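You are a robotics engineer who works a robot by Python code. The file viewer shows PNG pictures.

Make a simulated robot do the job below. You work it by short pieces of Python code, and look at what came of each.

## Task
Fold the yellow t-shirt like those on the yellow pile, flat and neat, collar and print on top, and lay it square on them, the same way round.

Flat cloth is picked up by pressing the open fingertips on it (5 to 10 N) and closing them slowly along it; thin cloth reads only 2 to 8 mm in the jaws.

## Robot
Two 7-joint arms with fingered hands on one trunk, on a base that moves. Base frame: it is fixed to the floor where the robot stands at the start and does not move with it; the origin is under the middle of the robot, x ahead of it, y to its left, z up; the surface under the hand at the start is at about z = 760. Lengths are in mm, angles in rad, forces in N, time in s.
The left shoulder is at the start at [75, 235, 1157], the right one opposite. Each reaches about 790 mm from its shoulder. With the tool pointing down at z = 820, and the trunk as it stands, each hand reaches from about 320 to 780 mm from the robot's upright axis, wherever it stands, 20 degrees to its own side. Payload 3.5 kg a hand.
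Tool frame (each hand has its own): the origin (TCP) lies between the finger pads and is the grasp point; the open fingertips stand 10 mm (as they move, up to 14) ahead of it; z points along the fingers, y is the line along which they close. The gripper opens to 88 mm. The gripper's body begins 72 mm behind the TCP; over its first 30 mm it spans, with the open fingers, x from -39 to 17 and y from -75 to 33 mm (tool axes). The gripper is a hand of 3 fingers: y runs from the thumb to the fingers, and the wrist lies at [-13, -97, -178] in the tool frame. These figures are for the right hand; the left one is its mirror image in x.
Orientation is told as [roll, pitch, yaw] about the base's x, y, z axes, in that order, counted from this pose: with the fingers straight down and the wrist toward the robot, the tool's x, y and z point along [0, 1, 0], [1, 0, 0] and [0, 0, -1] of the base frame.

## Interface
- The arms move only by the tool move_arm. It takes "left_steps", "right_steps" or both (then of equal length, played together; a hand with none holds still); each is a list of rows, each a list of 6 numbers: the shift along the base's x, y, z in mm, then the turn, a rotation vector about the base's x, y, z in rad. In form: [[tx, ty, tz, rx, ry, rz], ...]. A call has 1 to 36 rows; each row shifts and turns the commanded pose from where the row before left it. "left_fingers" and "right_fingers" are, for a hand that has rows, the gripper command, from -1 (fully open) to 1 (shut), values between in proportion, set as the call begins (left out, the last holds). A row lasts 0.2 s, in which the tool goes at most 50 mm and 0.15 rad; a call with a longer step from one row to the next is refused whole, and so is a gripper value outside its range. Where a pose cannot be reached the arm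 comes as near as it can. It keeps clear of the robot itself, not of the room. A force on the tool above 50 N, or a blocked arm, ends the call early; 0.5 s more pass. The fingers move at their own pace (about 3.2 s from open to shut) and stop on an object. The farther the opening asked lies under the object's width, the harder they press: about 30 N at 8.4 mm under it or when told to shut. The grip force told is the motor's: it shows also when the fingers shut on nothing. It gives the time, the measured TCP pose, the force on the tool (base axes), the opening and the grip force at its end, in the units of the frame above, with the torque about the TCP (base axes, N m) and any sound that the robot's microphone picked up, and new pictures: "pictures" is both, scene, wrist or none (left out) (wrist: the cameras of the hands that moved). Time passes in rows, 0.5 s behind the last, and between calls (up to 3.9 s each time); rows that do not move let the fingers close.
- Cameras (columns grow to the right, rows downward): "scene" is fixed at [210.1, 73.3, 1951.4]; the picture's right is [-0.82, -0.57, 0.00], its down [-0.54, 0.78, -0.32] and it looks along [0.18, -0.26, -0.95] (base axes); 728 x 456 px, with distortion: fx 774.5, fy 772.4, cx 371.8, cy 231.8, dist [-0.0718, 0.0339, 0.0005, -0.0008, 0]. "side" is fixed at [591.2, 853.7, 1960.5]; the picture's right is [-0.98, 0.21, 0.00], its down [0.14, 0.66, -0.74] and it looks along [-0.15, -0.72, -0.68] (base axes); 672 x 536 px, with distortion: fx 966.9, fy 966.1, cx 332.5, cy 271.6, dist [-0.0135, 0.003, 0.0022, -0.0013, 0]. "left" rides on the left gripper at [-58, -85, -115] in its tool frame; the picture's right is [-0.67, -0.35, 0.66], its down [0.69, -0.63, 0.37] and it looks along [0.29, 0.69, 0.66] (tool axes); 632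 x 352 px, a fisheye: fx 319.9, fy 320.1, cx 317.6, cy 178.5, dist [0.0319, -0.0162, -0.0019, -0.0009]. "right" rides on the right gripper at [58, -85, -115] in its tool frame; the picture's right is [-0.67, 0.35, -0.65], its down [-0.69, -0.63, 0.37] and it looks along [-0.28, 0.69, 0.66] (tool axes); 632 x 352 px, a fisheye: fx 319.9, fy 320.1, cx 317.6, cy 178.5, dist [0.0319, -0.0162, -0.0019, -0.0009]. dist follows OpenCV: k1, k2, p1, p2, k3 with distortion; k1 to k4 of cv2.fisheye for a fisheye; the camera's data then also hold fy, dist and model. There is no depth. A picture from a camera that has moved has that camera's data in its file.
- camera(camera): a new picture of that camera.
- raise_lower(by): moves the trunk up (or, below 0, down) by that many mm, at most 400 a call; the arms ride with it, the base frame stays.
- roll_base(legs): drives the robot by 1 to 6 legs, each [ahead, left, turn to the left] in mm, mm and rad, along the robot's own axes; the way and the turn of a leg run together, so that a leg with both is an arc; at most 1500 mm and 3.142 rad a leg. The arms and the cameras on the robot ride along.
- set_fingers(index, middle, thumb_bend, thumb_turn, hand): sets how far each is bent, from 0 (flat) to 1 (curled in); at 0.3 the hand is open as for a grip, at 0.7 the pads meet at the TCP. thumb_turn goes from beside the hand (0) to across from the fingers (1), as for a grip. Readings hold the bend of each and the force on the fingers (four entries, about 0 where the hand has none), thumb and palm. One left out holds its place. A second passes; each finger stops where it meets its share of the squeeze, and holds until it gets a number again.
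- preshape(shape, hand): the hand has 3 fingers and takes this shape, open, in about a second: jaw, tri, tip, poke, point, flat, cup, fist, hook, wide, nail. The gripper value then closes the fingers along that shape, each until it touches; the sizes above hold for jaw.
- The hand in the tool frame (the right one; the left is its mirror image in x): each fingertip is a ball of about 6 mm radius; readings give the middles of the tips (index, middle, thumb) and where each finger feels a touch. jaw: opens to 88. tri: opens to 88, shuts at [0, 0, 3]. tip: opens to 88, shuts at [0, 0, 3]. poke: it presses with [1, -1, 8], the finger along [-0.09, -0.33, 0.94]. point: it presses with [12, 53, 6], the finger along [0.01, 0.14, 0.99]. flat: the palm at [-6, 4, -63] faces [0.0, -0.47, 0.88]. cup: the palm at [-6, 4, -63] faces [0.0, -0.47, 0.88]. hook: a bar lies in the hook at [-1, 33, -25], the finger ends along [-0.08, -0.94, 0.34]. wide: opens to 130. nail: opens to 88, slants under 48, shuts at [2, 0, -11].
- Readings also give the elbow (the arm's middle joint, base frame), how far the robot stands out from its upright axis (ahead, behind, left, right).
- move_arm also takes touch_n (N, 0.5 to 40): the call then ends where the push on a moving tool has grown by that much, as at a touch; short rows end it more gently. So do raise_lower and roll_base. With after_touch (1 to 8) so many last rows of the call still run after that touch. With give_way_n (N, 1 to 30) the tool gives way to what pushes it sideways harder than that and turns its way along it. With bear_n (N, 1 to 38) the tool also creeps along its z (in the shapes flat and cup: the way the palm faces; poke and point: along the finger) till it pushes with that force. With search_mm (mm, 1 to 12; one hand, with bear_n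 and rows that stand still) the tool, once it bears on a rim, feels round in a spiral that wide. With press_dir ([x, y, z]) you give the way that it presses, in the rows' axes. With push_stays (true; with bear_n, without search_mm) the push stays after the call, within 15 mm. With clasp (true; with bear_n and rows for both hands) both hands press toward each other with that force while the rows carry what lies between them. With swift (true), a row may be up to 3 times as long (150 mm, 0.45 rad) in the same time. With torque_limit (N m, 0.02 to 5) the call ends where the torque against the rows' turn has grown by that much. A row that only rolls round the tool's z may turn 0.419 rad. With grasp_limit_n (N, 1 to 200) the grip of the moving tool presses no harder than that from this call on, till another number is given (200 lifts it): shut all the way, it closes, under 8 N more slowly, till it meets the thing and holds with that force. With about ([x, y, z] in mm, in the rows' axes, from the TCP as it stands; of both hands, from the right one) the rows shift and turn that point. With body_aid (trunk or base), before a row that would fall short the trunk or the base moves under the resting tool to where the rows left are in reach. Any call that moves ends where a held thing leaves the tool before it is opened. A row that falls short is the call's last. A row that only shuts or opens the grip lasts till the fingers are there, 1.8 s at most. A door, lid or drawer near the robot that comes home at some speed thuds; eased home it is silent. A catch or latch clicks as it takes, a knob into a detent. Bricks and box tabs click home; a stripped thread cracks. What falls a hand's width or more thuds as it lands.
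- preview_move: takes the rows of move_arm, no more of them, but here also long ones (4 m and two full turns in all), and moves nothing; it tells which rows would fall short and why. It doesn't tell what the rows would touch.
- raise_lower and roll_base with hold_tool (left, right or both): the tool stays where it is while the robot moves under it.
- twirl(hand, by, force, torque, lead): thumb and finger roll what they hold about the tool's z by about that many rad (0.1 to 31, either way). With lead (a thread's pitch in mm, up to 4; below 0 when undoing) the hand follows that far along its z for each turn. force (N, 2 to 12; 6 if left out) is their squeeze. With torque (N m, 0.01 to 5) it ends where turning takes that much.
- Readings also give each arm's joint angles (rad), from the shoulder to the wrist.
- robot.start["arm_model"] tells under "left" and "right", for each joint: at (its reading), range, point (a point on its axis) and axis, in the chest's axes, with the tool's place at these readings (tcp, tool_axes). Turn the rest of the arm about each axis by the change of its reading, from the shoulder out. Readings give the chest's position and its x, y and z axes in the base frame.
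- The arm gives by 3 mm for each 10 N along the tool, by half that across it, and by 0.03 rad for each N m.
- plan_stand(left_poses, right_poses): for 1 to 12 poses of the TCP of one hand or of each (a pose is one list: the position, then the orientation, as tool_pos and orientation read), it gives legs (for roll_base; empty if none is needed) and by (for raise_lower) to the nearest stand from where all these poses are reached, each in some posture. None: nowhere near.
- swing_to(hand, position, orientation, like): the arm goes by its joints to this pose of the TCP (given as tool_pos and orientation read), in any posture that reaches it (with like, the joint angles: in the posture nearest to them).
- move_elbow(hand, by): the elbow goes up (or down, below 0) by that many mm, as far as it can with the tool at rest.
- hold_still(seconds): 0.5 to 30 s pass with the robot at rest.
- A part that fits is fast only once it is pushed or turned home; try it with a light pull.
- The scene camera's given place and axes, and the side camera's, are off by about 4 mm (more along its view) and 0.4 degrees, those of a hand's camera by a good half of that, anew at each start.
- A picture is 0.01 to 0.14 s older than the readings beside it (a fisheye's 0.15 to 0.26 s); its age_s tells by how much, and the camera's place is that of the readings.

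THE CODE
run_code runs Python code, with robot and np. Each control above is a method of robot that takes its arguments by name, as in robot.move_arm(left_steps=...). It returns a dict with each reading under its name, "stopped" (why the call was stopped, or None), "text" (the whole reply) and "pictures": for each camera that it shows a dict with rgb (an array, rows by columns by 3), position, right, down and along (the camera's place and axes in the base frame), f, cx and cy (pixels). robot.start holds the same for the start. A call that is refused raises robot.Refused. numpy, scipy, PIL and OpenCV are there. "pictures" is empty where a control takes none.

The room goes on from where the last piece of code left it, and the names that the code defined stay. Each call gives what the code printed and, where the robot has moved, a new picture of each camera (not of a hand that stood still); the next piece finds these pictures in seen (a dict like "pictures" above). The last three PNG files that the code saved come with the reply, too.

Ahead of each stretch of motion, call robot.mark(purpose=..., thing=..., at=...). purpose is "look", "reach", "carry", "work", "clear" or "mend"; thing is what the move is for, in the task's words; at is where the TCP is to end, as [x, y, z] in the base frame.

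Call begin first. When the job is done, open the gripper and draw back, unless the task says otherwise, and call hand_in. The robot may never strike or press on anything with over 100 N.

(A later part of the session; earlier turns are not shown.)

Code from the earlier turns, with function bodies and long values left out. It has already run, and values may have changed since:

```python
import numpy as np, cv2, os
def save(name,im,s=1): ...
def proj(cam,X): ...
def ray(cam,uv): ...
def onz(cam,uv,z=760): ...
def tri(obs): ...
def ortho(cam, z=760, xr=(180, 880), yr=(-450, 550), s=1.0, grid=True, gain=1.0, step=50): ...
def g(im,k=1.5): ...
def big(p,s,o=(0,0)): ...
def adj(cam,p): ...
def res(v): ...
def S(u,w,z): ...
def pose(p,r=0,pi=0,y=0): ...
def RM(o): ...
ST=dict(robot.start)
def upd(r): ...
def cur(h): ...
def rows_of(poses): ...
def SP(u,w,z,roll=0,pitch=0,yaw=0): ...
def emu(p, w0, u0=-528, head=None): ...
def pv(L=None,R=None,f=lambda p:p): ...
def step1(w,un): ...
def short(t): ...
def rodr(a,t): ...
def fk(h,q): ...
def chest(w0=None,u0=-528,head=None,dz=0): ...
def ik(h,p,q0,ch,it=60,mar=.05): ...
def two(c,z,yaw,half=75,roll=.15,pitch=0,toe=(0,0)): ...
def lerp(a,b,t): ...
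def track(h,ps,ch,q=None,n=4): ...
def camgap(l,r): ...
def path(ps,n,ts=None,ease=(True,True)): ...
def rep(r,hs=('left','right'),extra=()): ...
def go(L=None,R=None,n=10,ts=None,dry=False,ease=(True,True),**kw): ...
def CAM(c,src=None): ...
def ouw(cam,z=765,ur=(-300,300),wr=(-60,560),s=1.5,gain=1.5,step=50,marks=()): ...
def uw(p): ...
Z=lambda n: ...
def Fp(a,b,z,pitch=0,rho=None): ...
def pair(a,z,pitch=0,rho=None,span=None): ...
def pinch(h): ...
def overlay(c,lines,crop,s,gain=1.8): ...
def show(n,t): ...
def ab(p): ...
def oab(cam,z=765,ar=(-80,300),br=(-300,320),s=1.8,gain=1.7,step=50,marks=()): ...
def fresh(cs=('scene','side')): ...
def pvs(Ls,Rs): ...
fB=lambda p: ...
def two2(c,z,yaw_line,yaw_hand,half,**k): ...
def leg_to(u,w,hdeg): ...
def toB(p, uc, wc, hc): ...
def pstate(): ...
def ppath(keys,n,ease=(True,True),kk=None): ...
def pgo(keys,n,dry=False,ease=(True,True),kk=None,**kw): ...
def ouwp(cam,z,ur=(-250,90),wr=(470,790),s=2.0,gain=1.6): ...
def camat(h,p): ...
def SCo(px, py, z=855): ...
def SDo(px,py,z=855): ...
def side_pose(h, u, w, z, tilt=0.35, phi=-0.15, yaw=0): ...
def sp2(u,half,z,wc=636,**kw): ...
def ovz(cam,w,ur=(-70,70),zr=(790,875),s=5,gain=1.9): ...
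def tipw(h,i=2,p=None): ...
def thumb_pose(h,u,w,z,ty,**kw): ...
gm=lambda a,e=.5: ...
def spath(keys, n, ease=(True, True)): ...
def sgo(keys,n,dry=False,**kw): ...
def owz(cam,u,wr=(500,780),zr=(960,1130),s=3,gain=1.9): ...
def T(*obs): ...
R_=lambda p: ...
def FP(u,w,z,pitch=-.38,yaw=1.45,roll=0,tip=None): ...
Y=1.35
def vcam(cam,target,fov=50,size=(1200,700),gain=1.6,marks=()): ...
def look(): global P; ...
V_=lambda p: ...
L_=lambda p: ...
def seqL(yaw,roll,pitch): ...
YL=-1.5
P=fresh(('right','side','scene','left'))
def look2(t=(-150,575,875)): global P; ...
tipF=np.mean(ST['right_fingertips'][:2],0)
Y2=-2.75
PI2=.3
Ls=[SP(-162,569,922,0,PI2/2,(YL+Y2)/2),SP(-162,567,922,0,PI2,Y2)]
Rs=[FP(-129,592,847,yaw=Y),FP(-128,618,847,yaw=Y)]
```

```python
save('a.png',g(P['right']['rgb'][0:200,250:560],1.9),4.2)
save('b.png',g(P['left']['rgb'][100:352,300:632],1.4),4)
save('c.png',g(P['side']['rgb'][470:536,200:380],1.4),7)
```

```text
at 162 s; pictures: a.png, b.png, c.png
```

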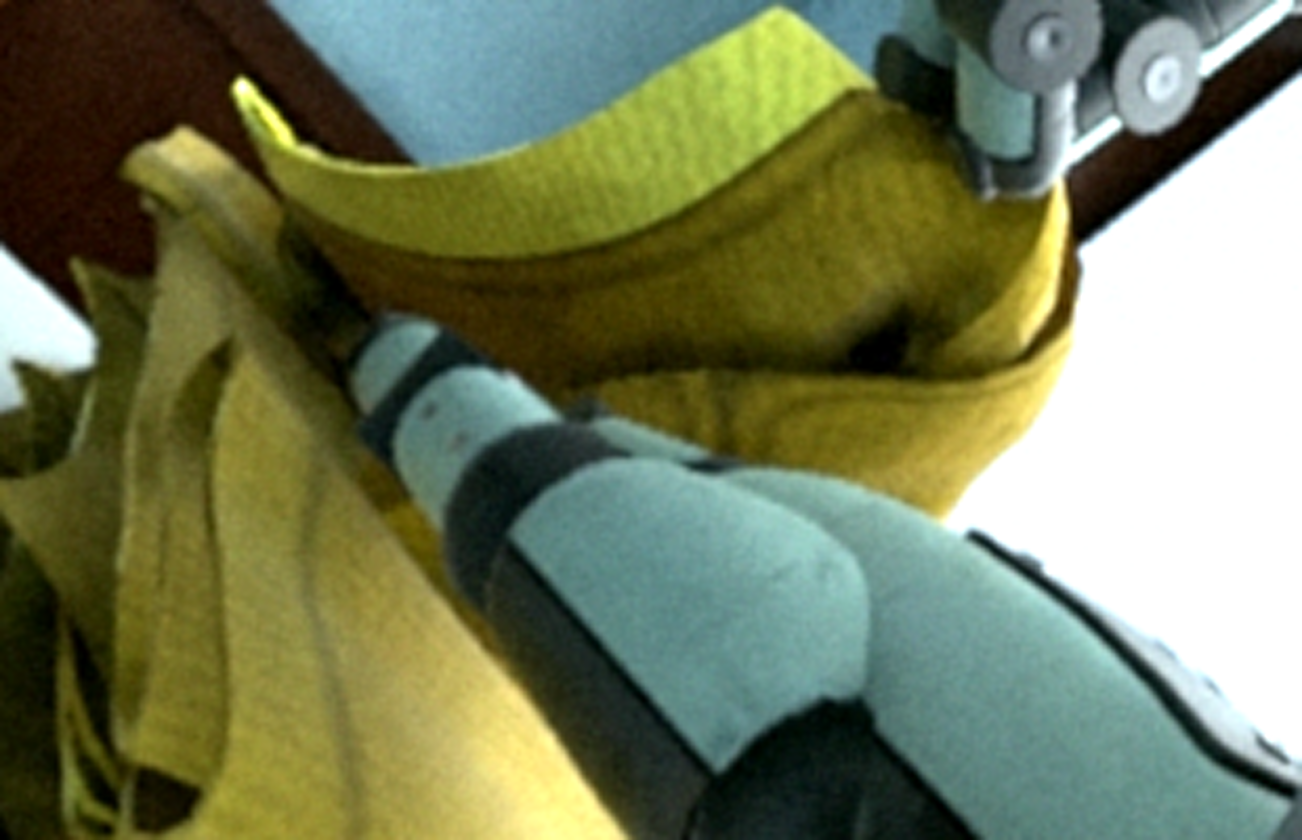

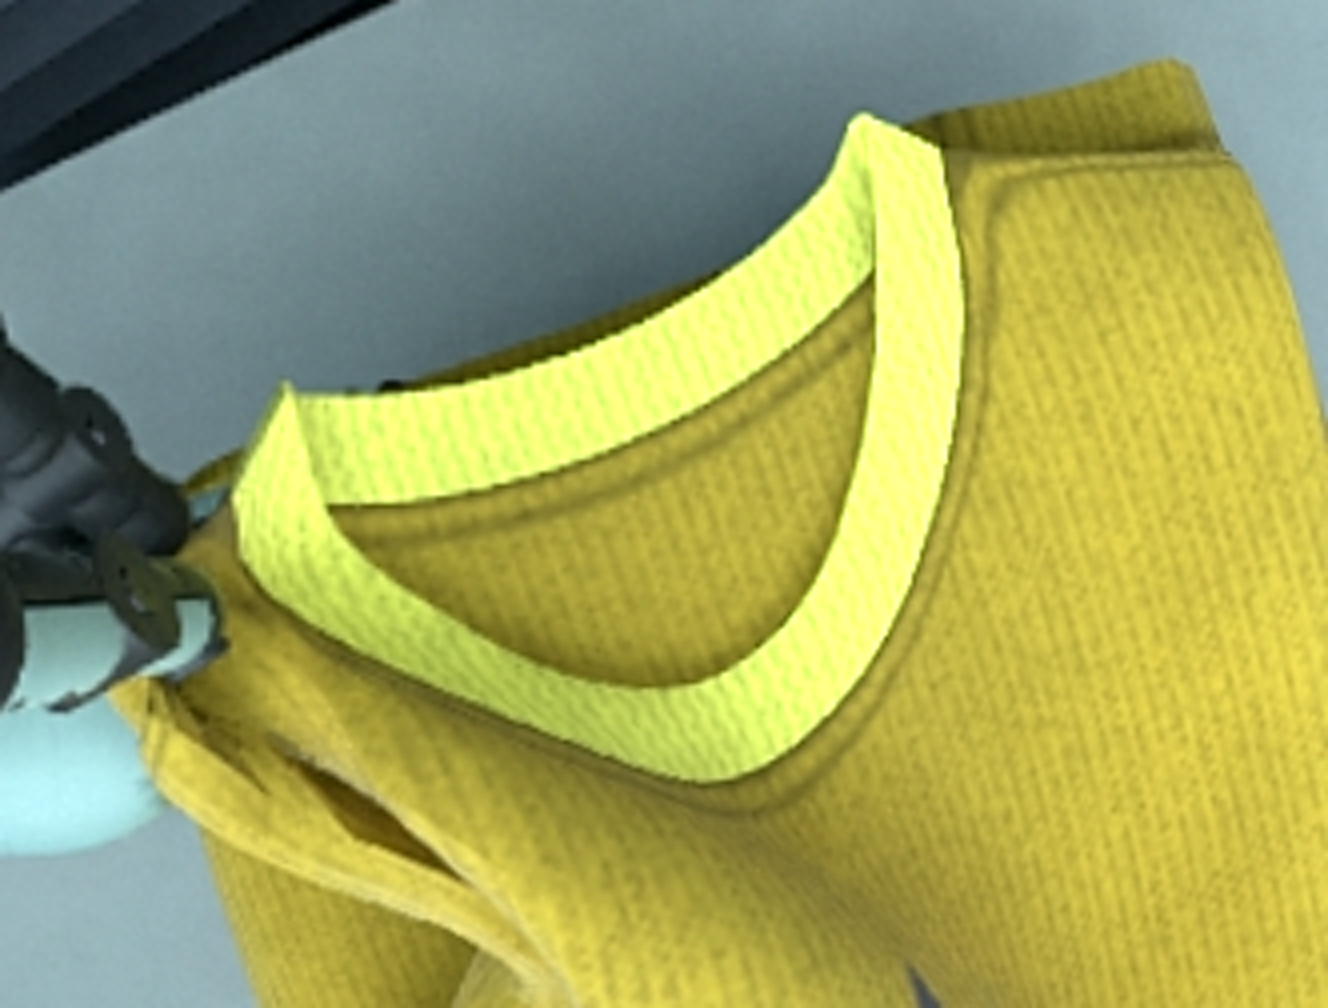

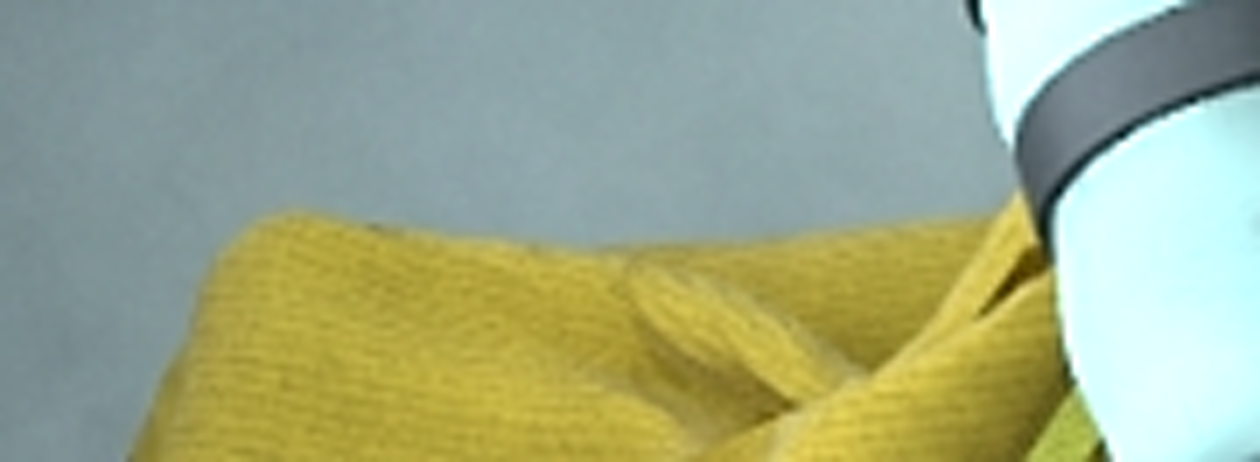

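```python
robot.mark(purpose="mend",thing="right shoulder of the yellow t-shirt",at=[float(x) for x in S(-168,553,862)])
Ls=[SP(-163,556,908,0,PI2,Y2),SP(-166,550,888,0,PI2,Y2)]
Rs=[FP(-128,597,848,yaw=Y),FP(-128,568,849,yaw=Y)]
r=go(Ls,Rs,n=9,ts=[0,1,2])
def look3():
    global P
    P=fresh(('right','side','scene','left'))
    save('a.png',g(P['right']['rgb'][0:200,220:530],1.7),4)
    save('b.png',g(P['left']['rgb'][60:352,260:632],1.4),3.3)
    save('c.png',np.hstack([ouwp(CAM('scene',P),855),ouwp(CAM('side',P),855)]))
look3()
```

```text
t 164.0 stopped None
left uw [-166.6  550.1] ('tool_pos', [385.1, 148.8, 888.0]) ('orientation', [0.009, 0.302, -2.916]) ('wrist_force', [-0.7, -0.6, -1.0]) ('width', 0.0) ('grasp_force', 14.5) ('fingertips', [[-5.7, 0.6, 2.7], [6.1, -0.7, 3.8], [-3.4, -11.4, 4.4]])
right uw [-143.9  496.7] ('tool_pos', [398.8, 92.4, 799.8]) ('orientation', [0.002, -0.377, 1.187]) ('wrist_force', [2.1, -2.2, 2.0]) ('width', 80.6) ('grasp_force', 0.0) ('fingertips', [[9.7, 82.0, -20.6], [-8.2, 89.2, -15.7], [34.1, 47.6, -39.4]])
left joints allow a turn about the tool's z of: [3.316, -3.142]
right joints allow a turn about the tool's z of: [1.92, 0.0]
at 164 s; pictures: scene, right, left, side, a.png, b.png, c.png
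```

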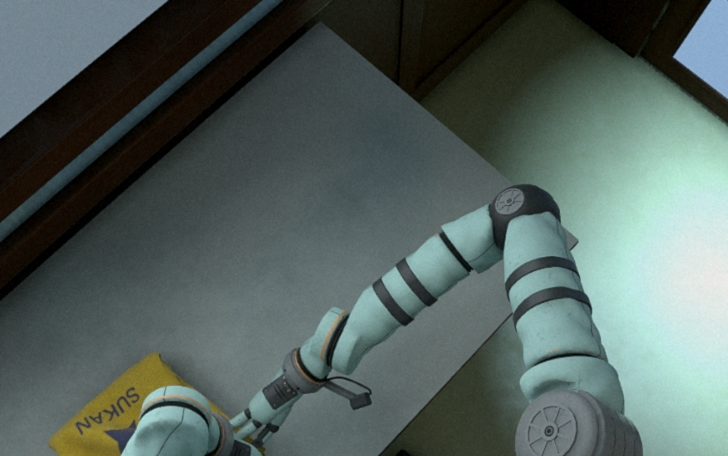

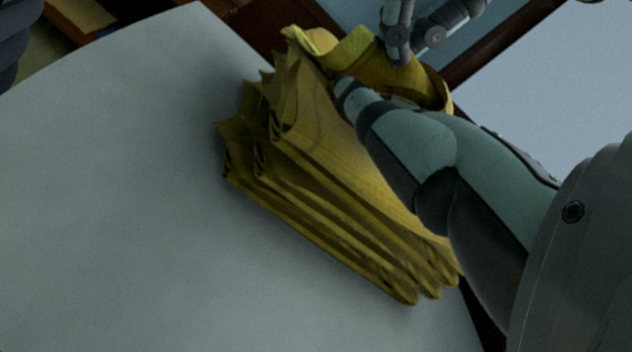

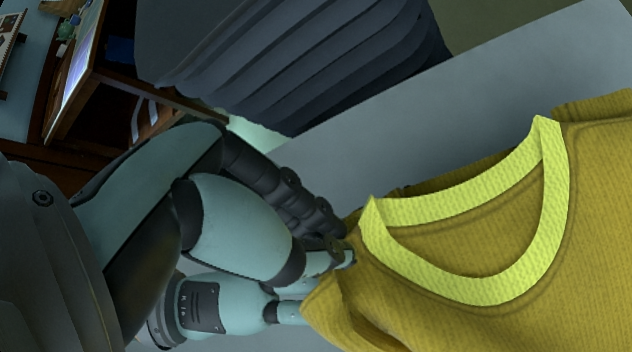

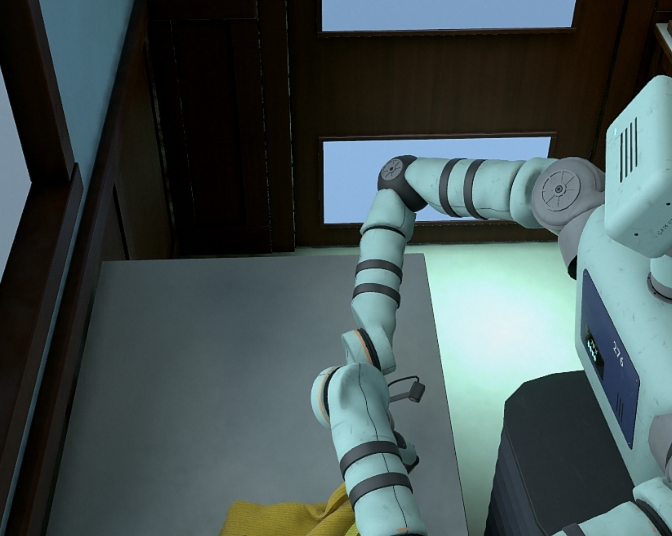

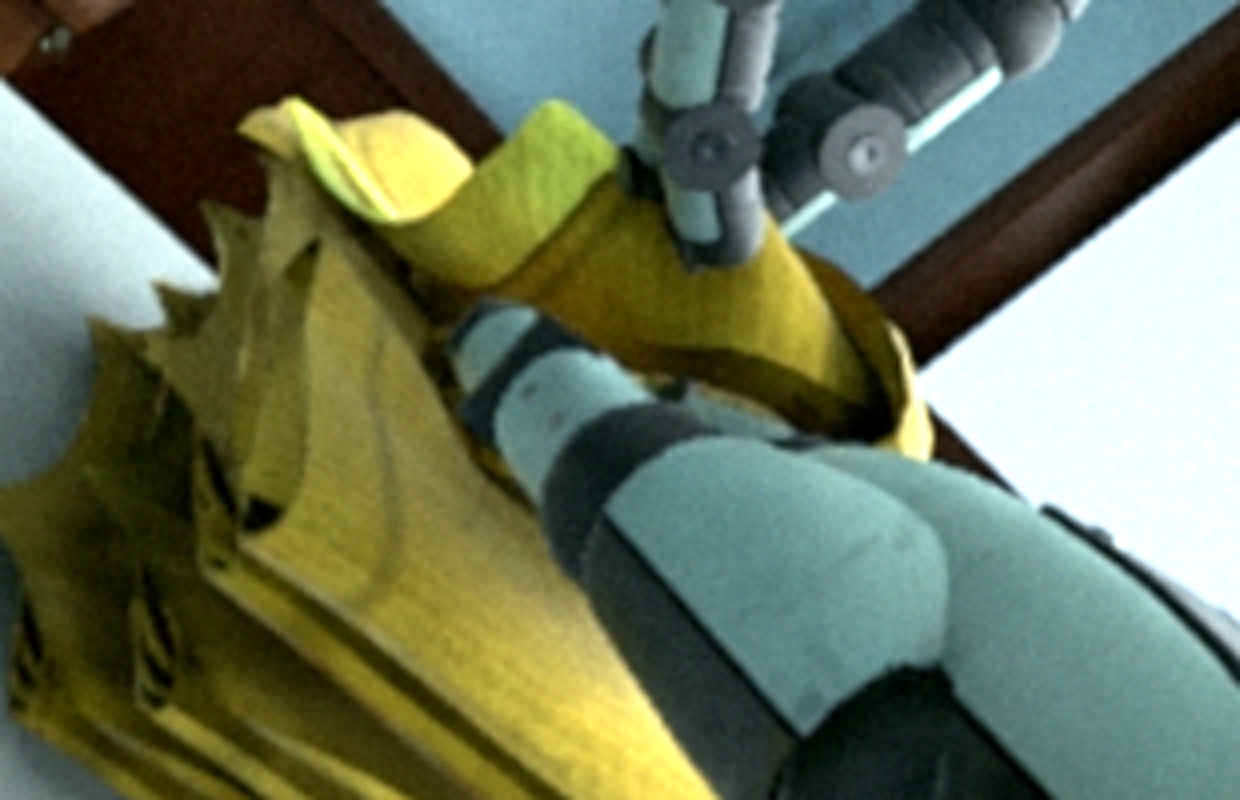

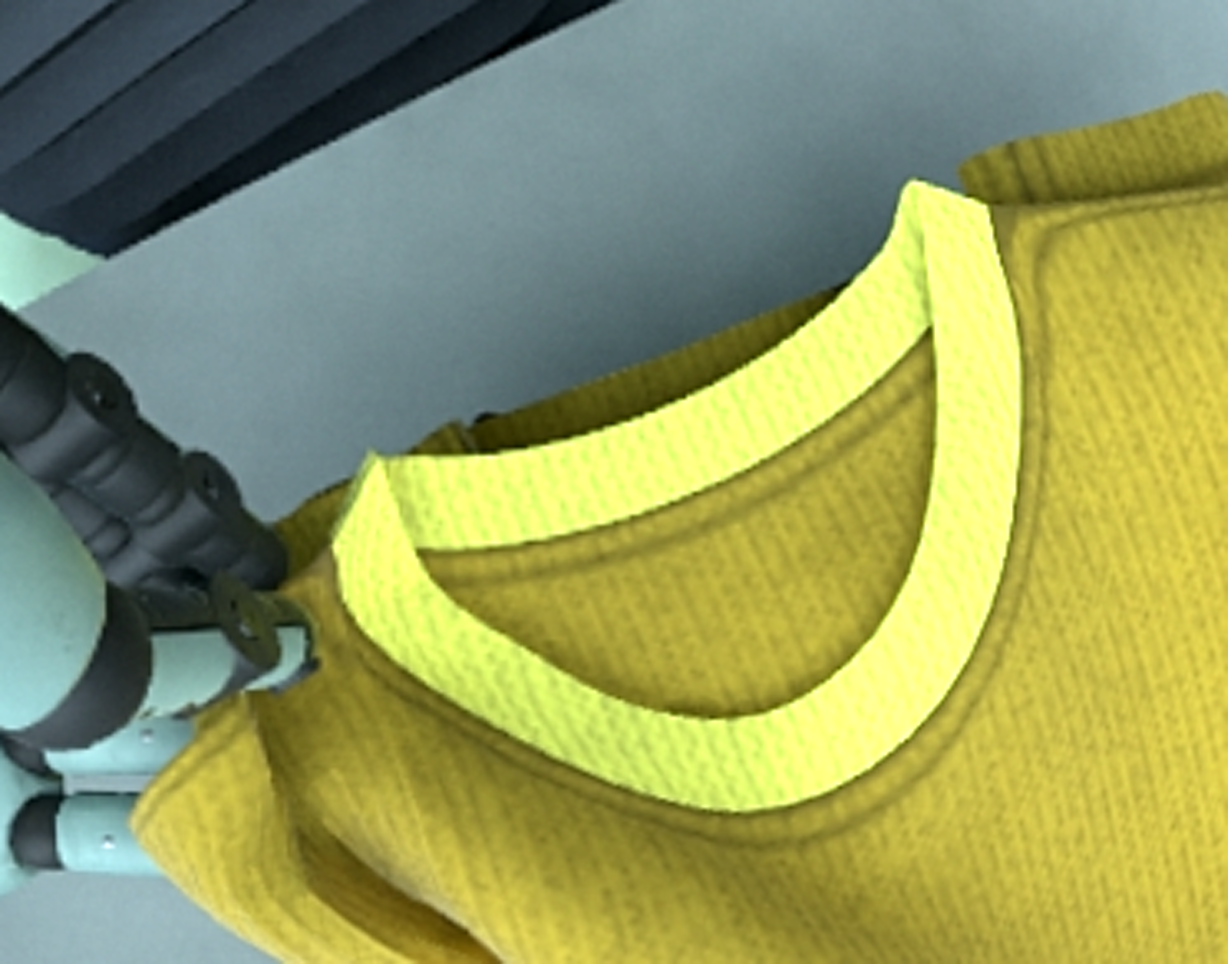

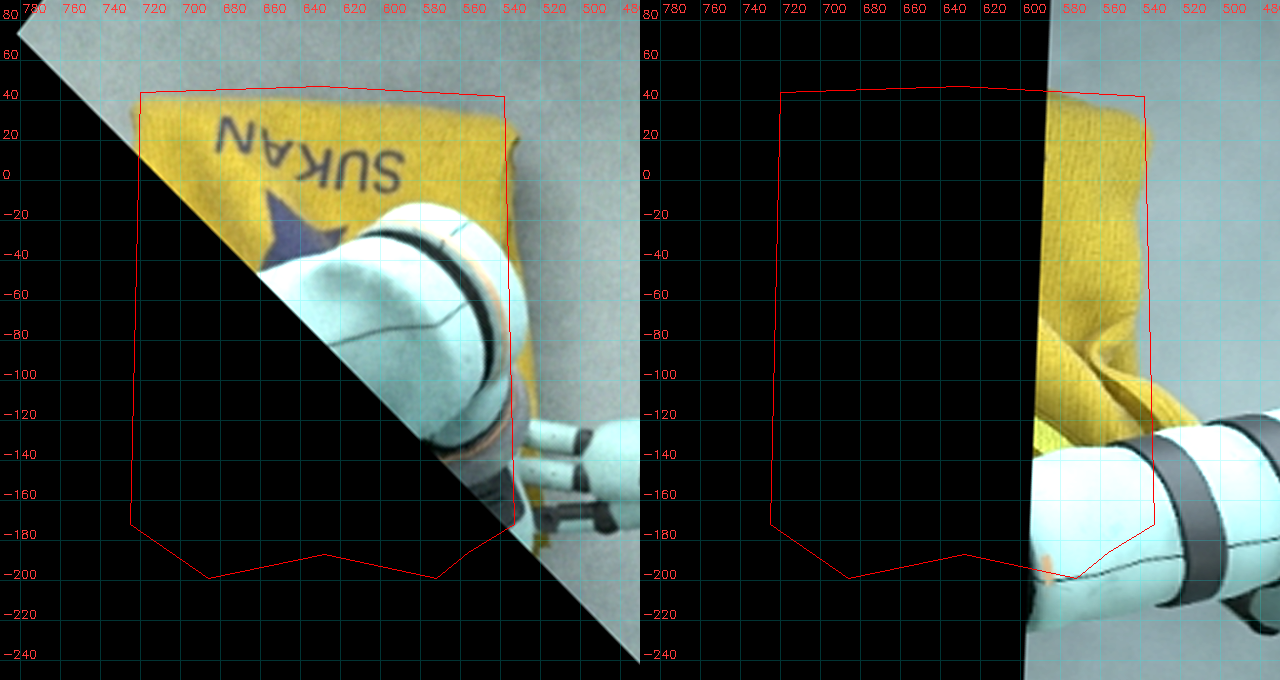

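```python
cl=CAM('left',P);cr=CAM('right',P)
save('a.png',np.hstack([ouwp(cl,845,gain=1.3),ouwp(CAM('scene',P),850)]))
print('old nose',T((cl,big((133,820),3.3,(260,60))),(cr,big((925,440),4,(220,0)))))
print('seam kink',T((cl,big((248,697),3.3,(260,60))),(cr,big((800,248),4,(220,0)))))
print('R collar tip',T((cl,big((375,452),3.3,(260,60))),(cr,big((553,102),4,(220,0)))))
print('L collar tip',T((cl,big((915,182),3.3,(260,60))),(cr,big((293,100),4,(220,0)))))
for y2,ro,pi in ((-2.9,0,1.0),(-3.05,0,1.0),(-2.75,0,1.0),(-3.05,0,1.2),(-3.05,0,.8)):
    Ls=[SP(-166,556,898,ro/2,(PI2+pi)/2,(Y2+y2)/2),SP(-168,562,900,ro,pi,y2),SP(-172,558,880,ro,pi,y2),SP(-172,558,860,ro,pi,y2)]
    Rs=[FP(-128,585,847,yaw=Y),FP(-128,600,847,yaw=Y),FP(-128,580,847,yaw=Y),FP(-128,500,850,yaw=Y)]
    print(y2,ro,pi,pvs(Ls,Rs))
```

```text
old nose (array([-135.8,  523.7]), np.float64(890.5), [0.5, 0.5])
seam kink (array([-151. ,  552.3]), np.float64(895.2), [1.3, 1.3])
R collar tip (array([-181.3,  574.8]), np.float64(881.8), [2.5, 2.5])
L collar tip (array([-196.8,  668.4]), np.float64(844.3), [2.1, 2.1])
-2.9 0 1.0 every row is in reach
-3.05 0 1.0 every row is in reach
-2.75 0 1.0 every row is in reach
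-3.05 0 1.2 every row is in reach
-3.05 0 0.8 every row is in reach
at 168 s; pictures: scene, side, a.png
```

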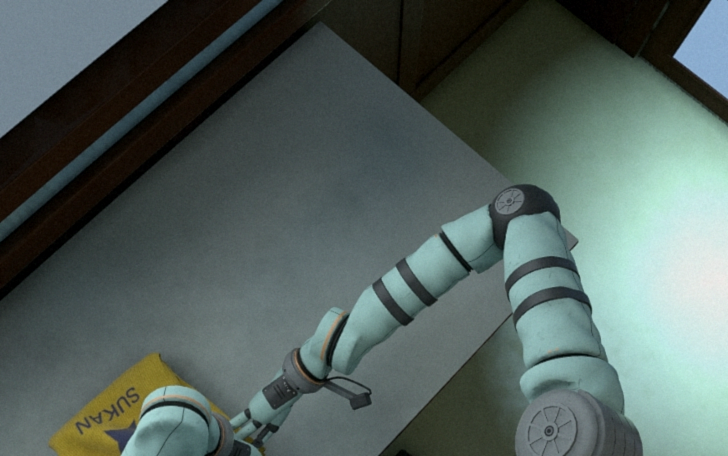

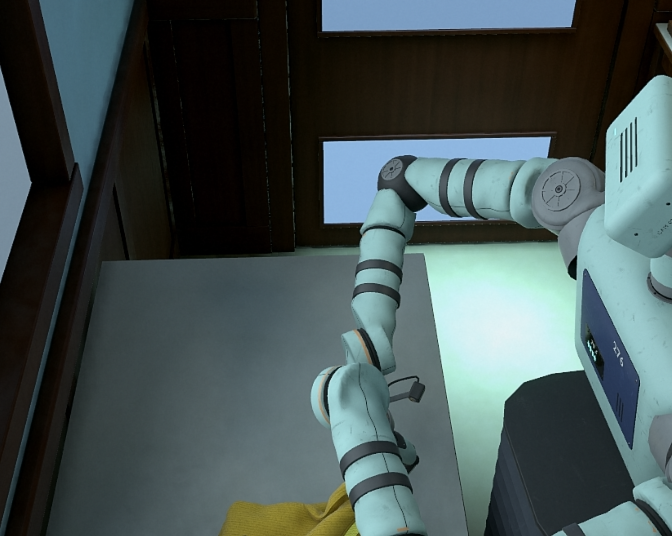

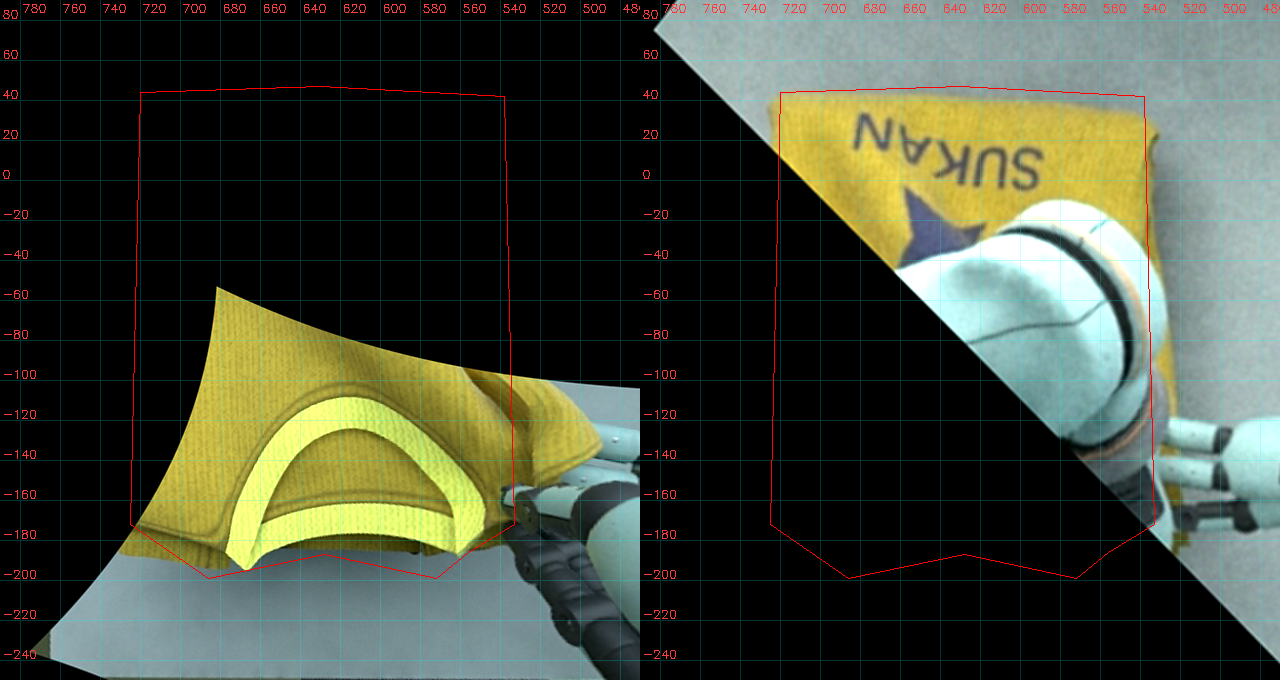

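```python
Y3=-3.0;PI3=1.05
Ls=[SP(-167,562,903,0,(PI2+PI3)/2,(Y2+Y3)/2),SP(-169,575,908,0,PI3,Y3)]
Rs=[FP(-128,600,847,yaw=Y,pitch=-.36),FP(-126,643,846,yaw=Y,pitch=-.33)]
go(Ls,Rs,n=12,ts=[0,1,2],dry=True)
robot.mark(purpose="mend",thing="right sleeve flap of the yellow t-shirt",at=[float(x) for x in Rs[-1][:3]])
r=go(Ls,Rs,n=12,ts=[0,1,2])
look3()
```

```text
{'left_steps': (np.float64(4.2), np.float64(0.08)), 'right_steps': (np.float64(8.6), np.float64(0.006))}
every row is in reach
left fingertips at the last pose, as now bent (base frame): [[389.0, 180.0, 906.0], [391.0, 168.0, 907.0], [396.0, 177.0, 915.0]]
right fingertips at the last pose, as now bent (base frame): [[430.0, 233.0, 847.0], [451.0, 235.0, 844.0], [393.0, 207.0, 853.0]]
t 174.9 stopped None
left uw [-168.6  575.5] ('tool_pos', [387.3, 174.2, 908.5]) ('orientation', [0.007, 1.045, 3.129]) ('wrist_force', [0.7, -0.1, -0.2]) ('width', 0.0) ('grasp_force', 15.3) ('fingertips', [[-5.7, 0.6, 2.7], [6.1, -0.7, 3.8], [-3.4, -11.4, 4.4]])
right uw [-141.5  570.3] ('tool_pos', [413.1, 164.7, 800.8]) ('orientation', [0.003, -0.333, 1.18]) ('wrist_force', [2.1, -3.0, 2.4]) ('width', 80.6) ('grasp_force', 0.2) ('fingertips', [[9.7, 82.0, -20.6], [-8.2, 89.2, -15.7], [34.1, 47.6, -39.4]])
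left joints allow a turn about the tool's z of: [1.571, -2.967]
right joints allow a turn about the tool's z of: [1.222, -0.175]
at 175 s; pictures: scene, right, left, side, a.png, b.png, c.png
```

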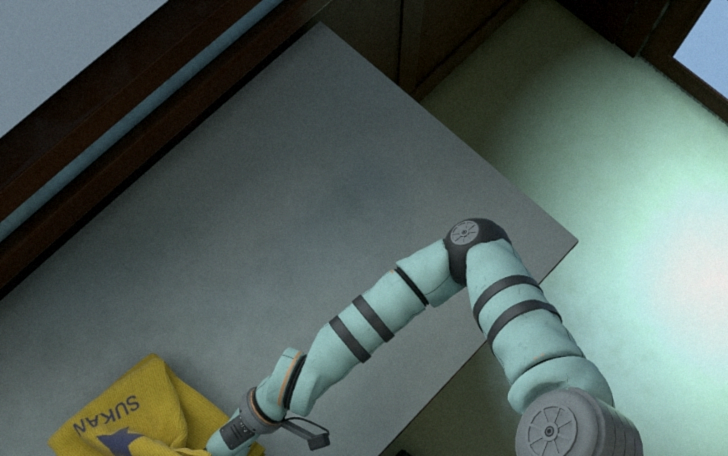

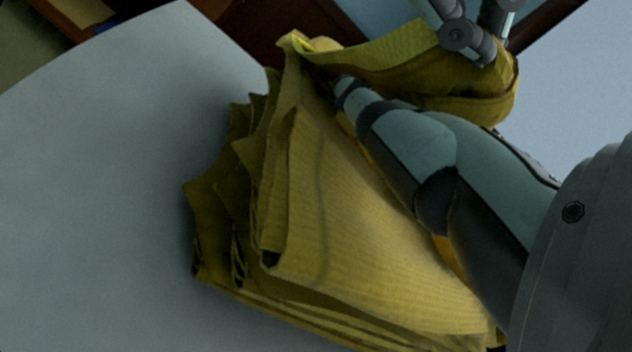

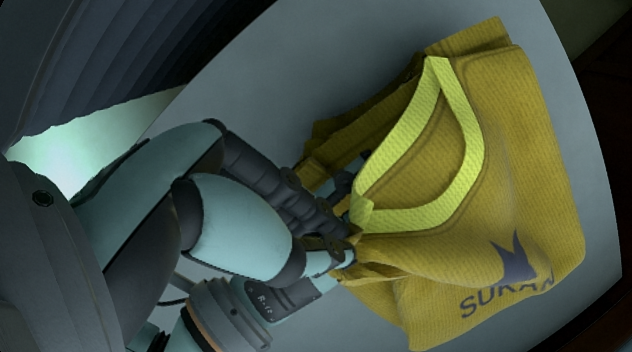

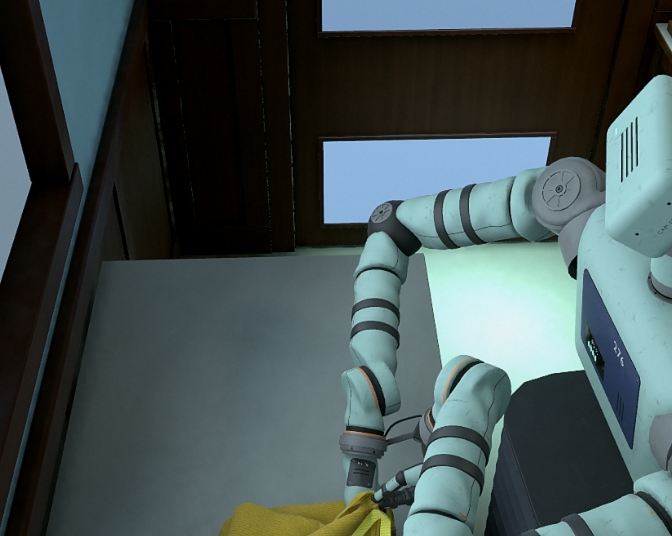

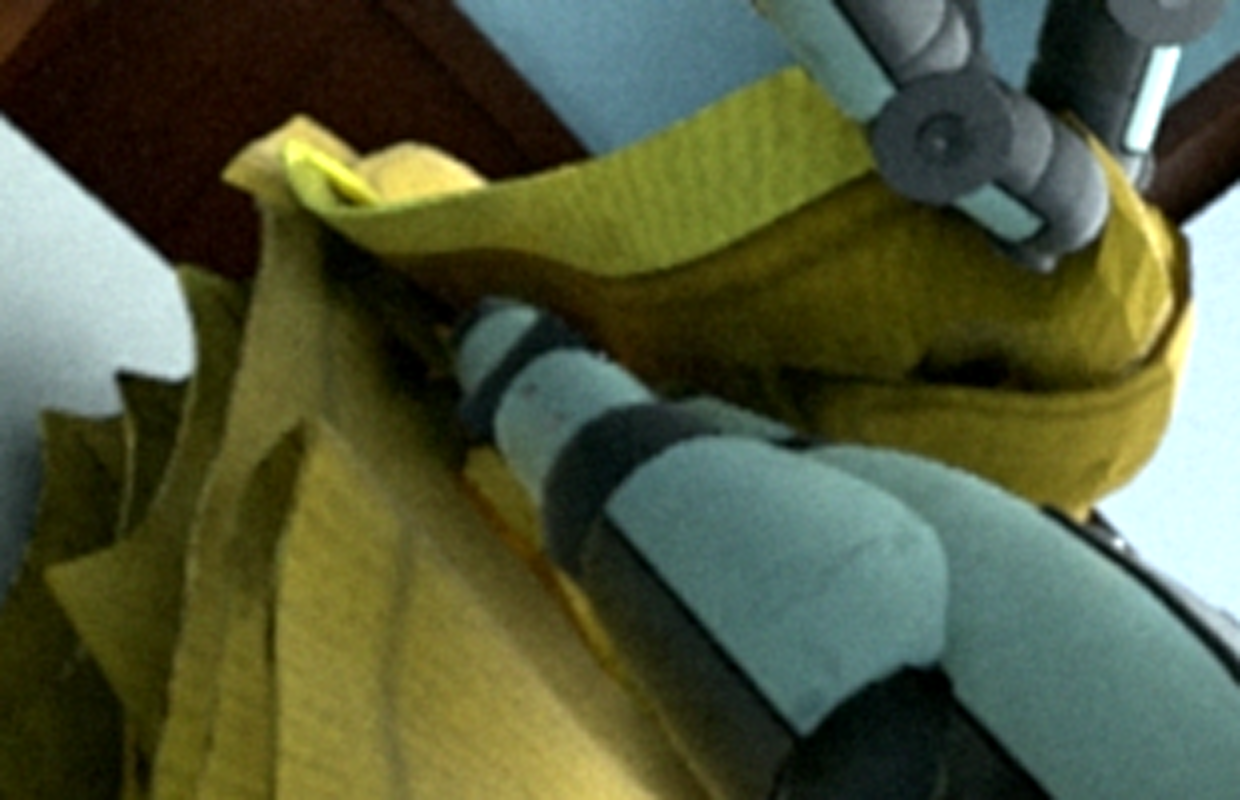

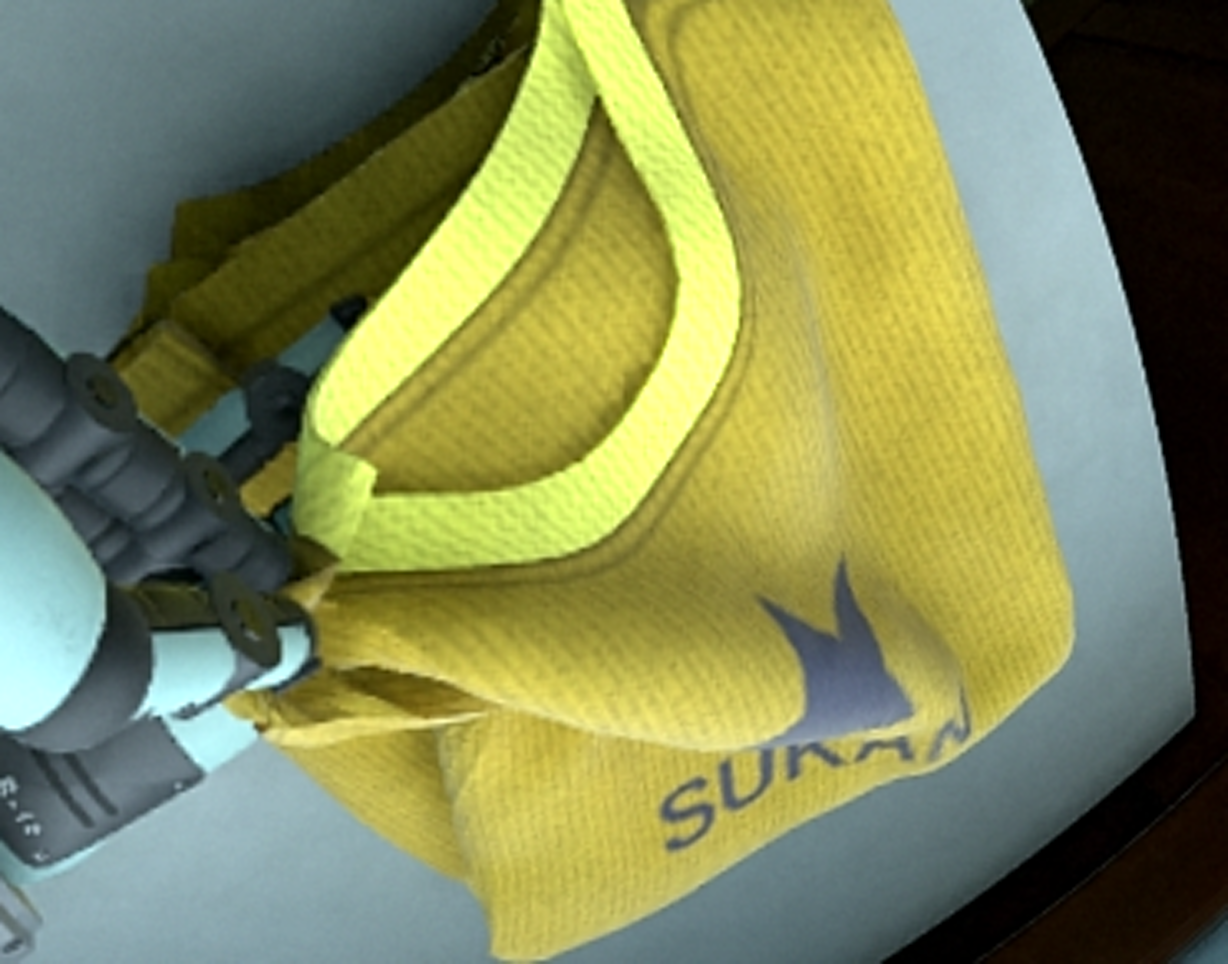

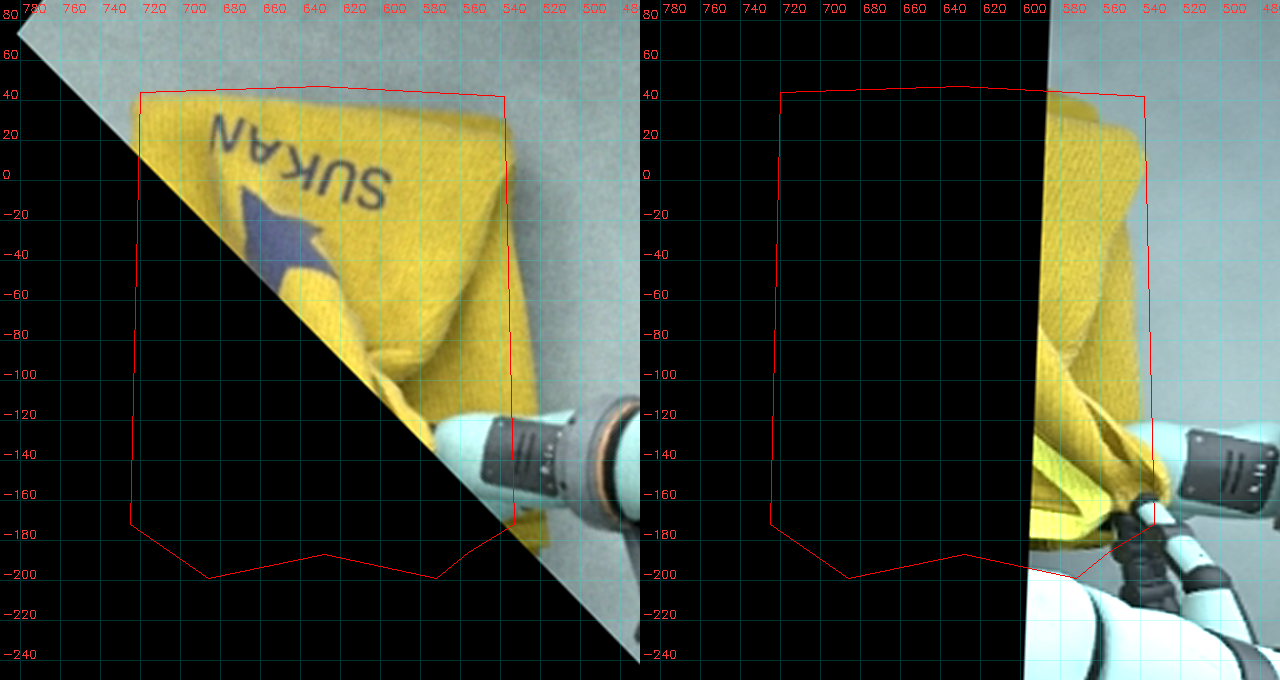

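```python
robot.mark(purpose="mend",thing="right shoulder of the yellow t-shirt",at=[float(x) for x in S(-174,538,860)])
Ls=[SP(-169,570,906,0,PI3,Y3),SP(-171,552,893,0,1.0,Y3),SP(-174,538,862,0,.9,Y3)]
Rs=[FP(-127,590,848,yaw=Y,pitch=-.35),FP(-126,525,851,yaw=Y,pitch=-.35),FP(-122,478,856,yaw=Y,pitch=-.35)]
go(Ls,Rs,n=15,ts=[0,1,2,3.2],dry=True)
r=go(Ls,Rs,n=15,ts=[0,1,2,3.2])
look3()
```

```text
{'left_steps': (np.float64(7.6), np.float64(0.022)), 'right_steps': (np.float64(18.2), np.float64(0.005))}
every row is in reach
left fingertips at the last pose, as now bent (base frame): [[378.0, 144.0, 859.0], [379.0, 132.0, 860.0], [386.0, 141.0, 868.0]]
right fingertips at the last pose, as now bent (base frame): [[406.0, 70.0, 856.0], [427.0, 71.0, 855.0], [370.0, 43.0, 861.0]]
t 179.1 stopped None
left uw [-174.1  537.7] ('tool_pos', [375.7, 137.8, 861.3]) ('orientation', [0.0, 0.908, 3.114]) ('wrist_force', [1.0, 0.2, 0.8]) ('width', 0.0) ('grasp_force', 15.1) ('fingertips', [[-5.7, 0.6, 2.7], [6.1, -0.7, 3.8], [-3.4, -11.4, 4.4]])
right uw [-138.   405.9] ('tool_pos', [389.8, 1.9, 808.6]) ('orientation', [0.005, -0.345, 1.187]) ('wrist_force', [2.3, -0.2, 1.7]) ('width', 80.6) ('grasp_force', 0.2) ('fingertips', [[9.7, 82.0, -20.6], [-8.2, 89.2, -15.7], [34.1, 47.6, -39.4]])
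left joints allow a turn about the tool's z of: [1.745, -2.793]
right joints allow a turn about the tool's z of: [0.0, -4.189]
at 179 s; pictures: scene, right, left, side, a.png, b.png, c.png
```

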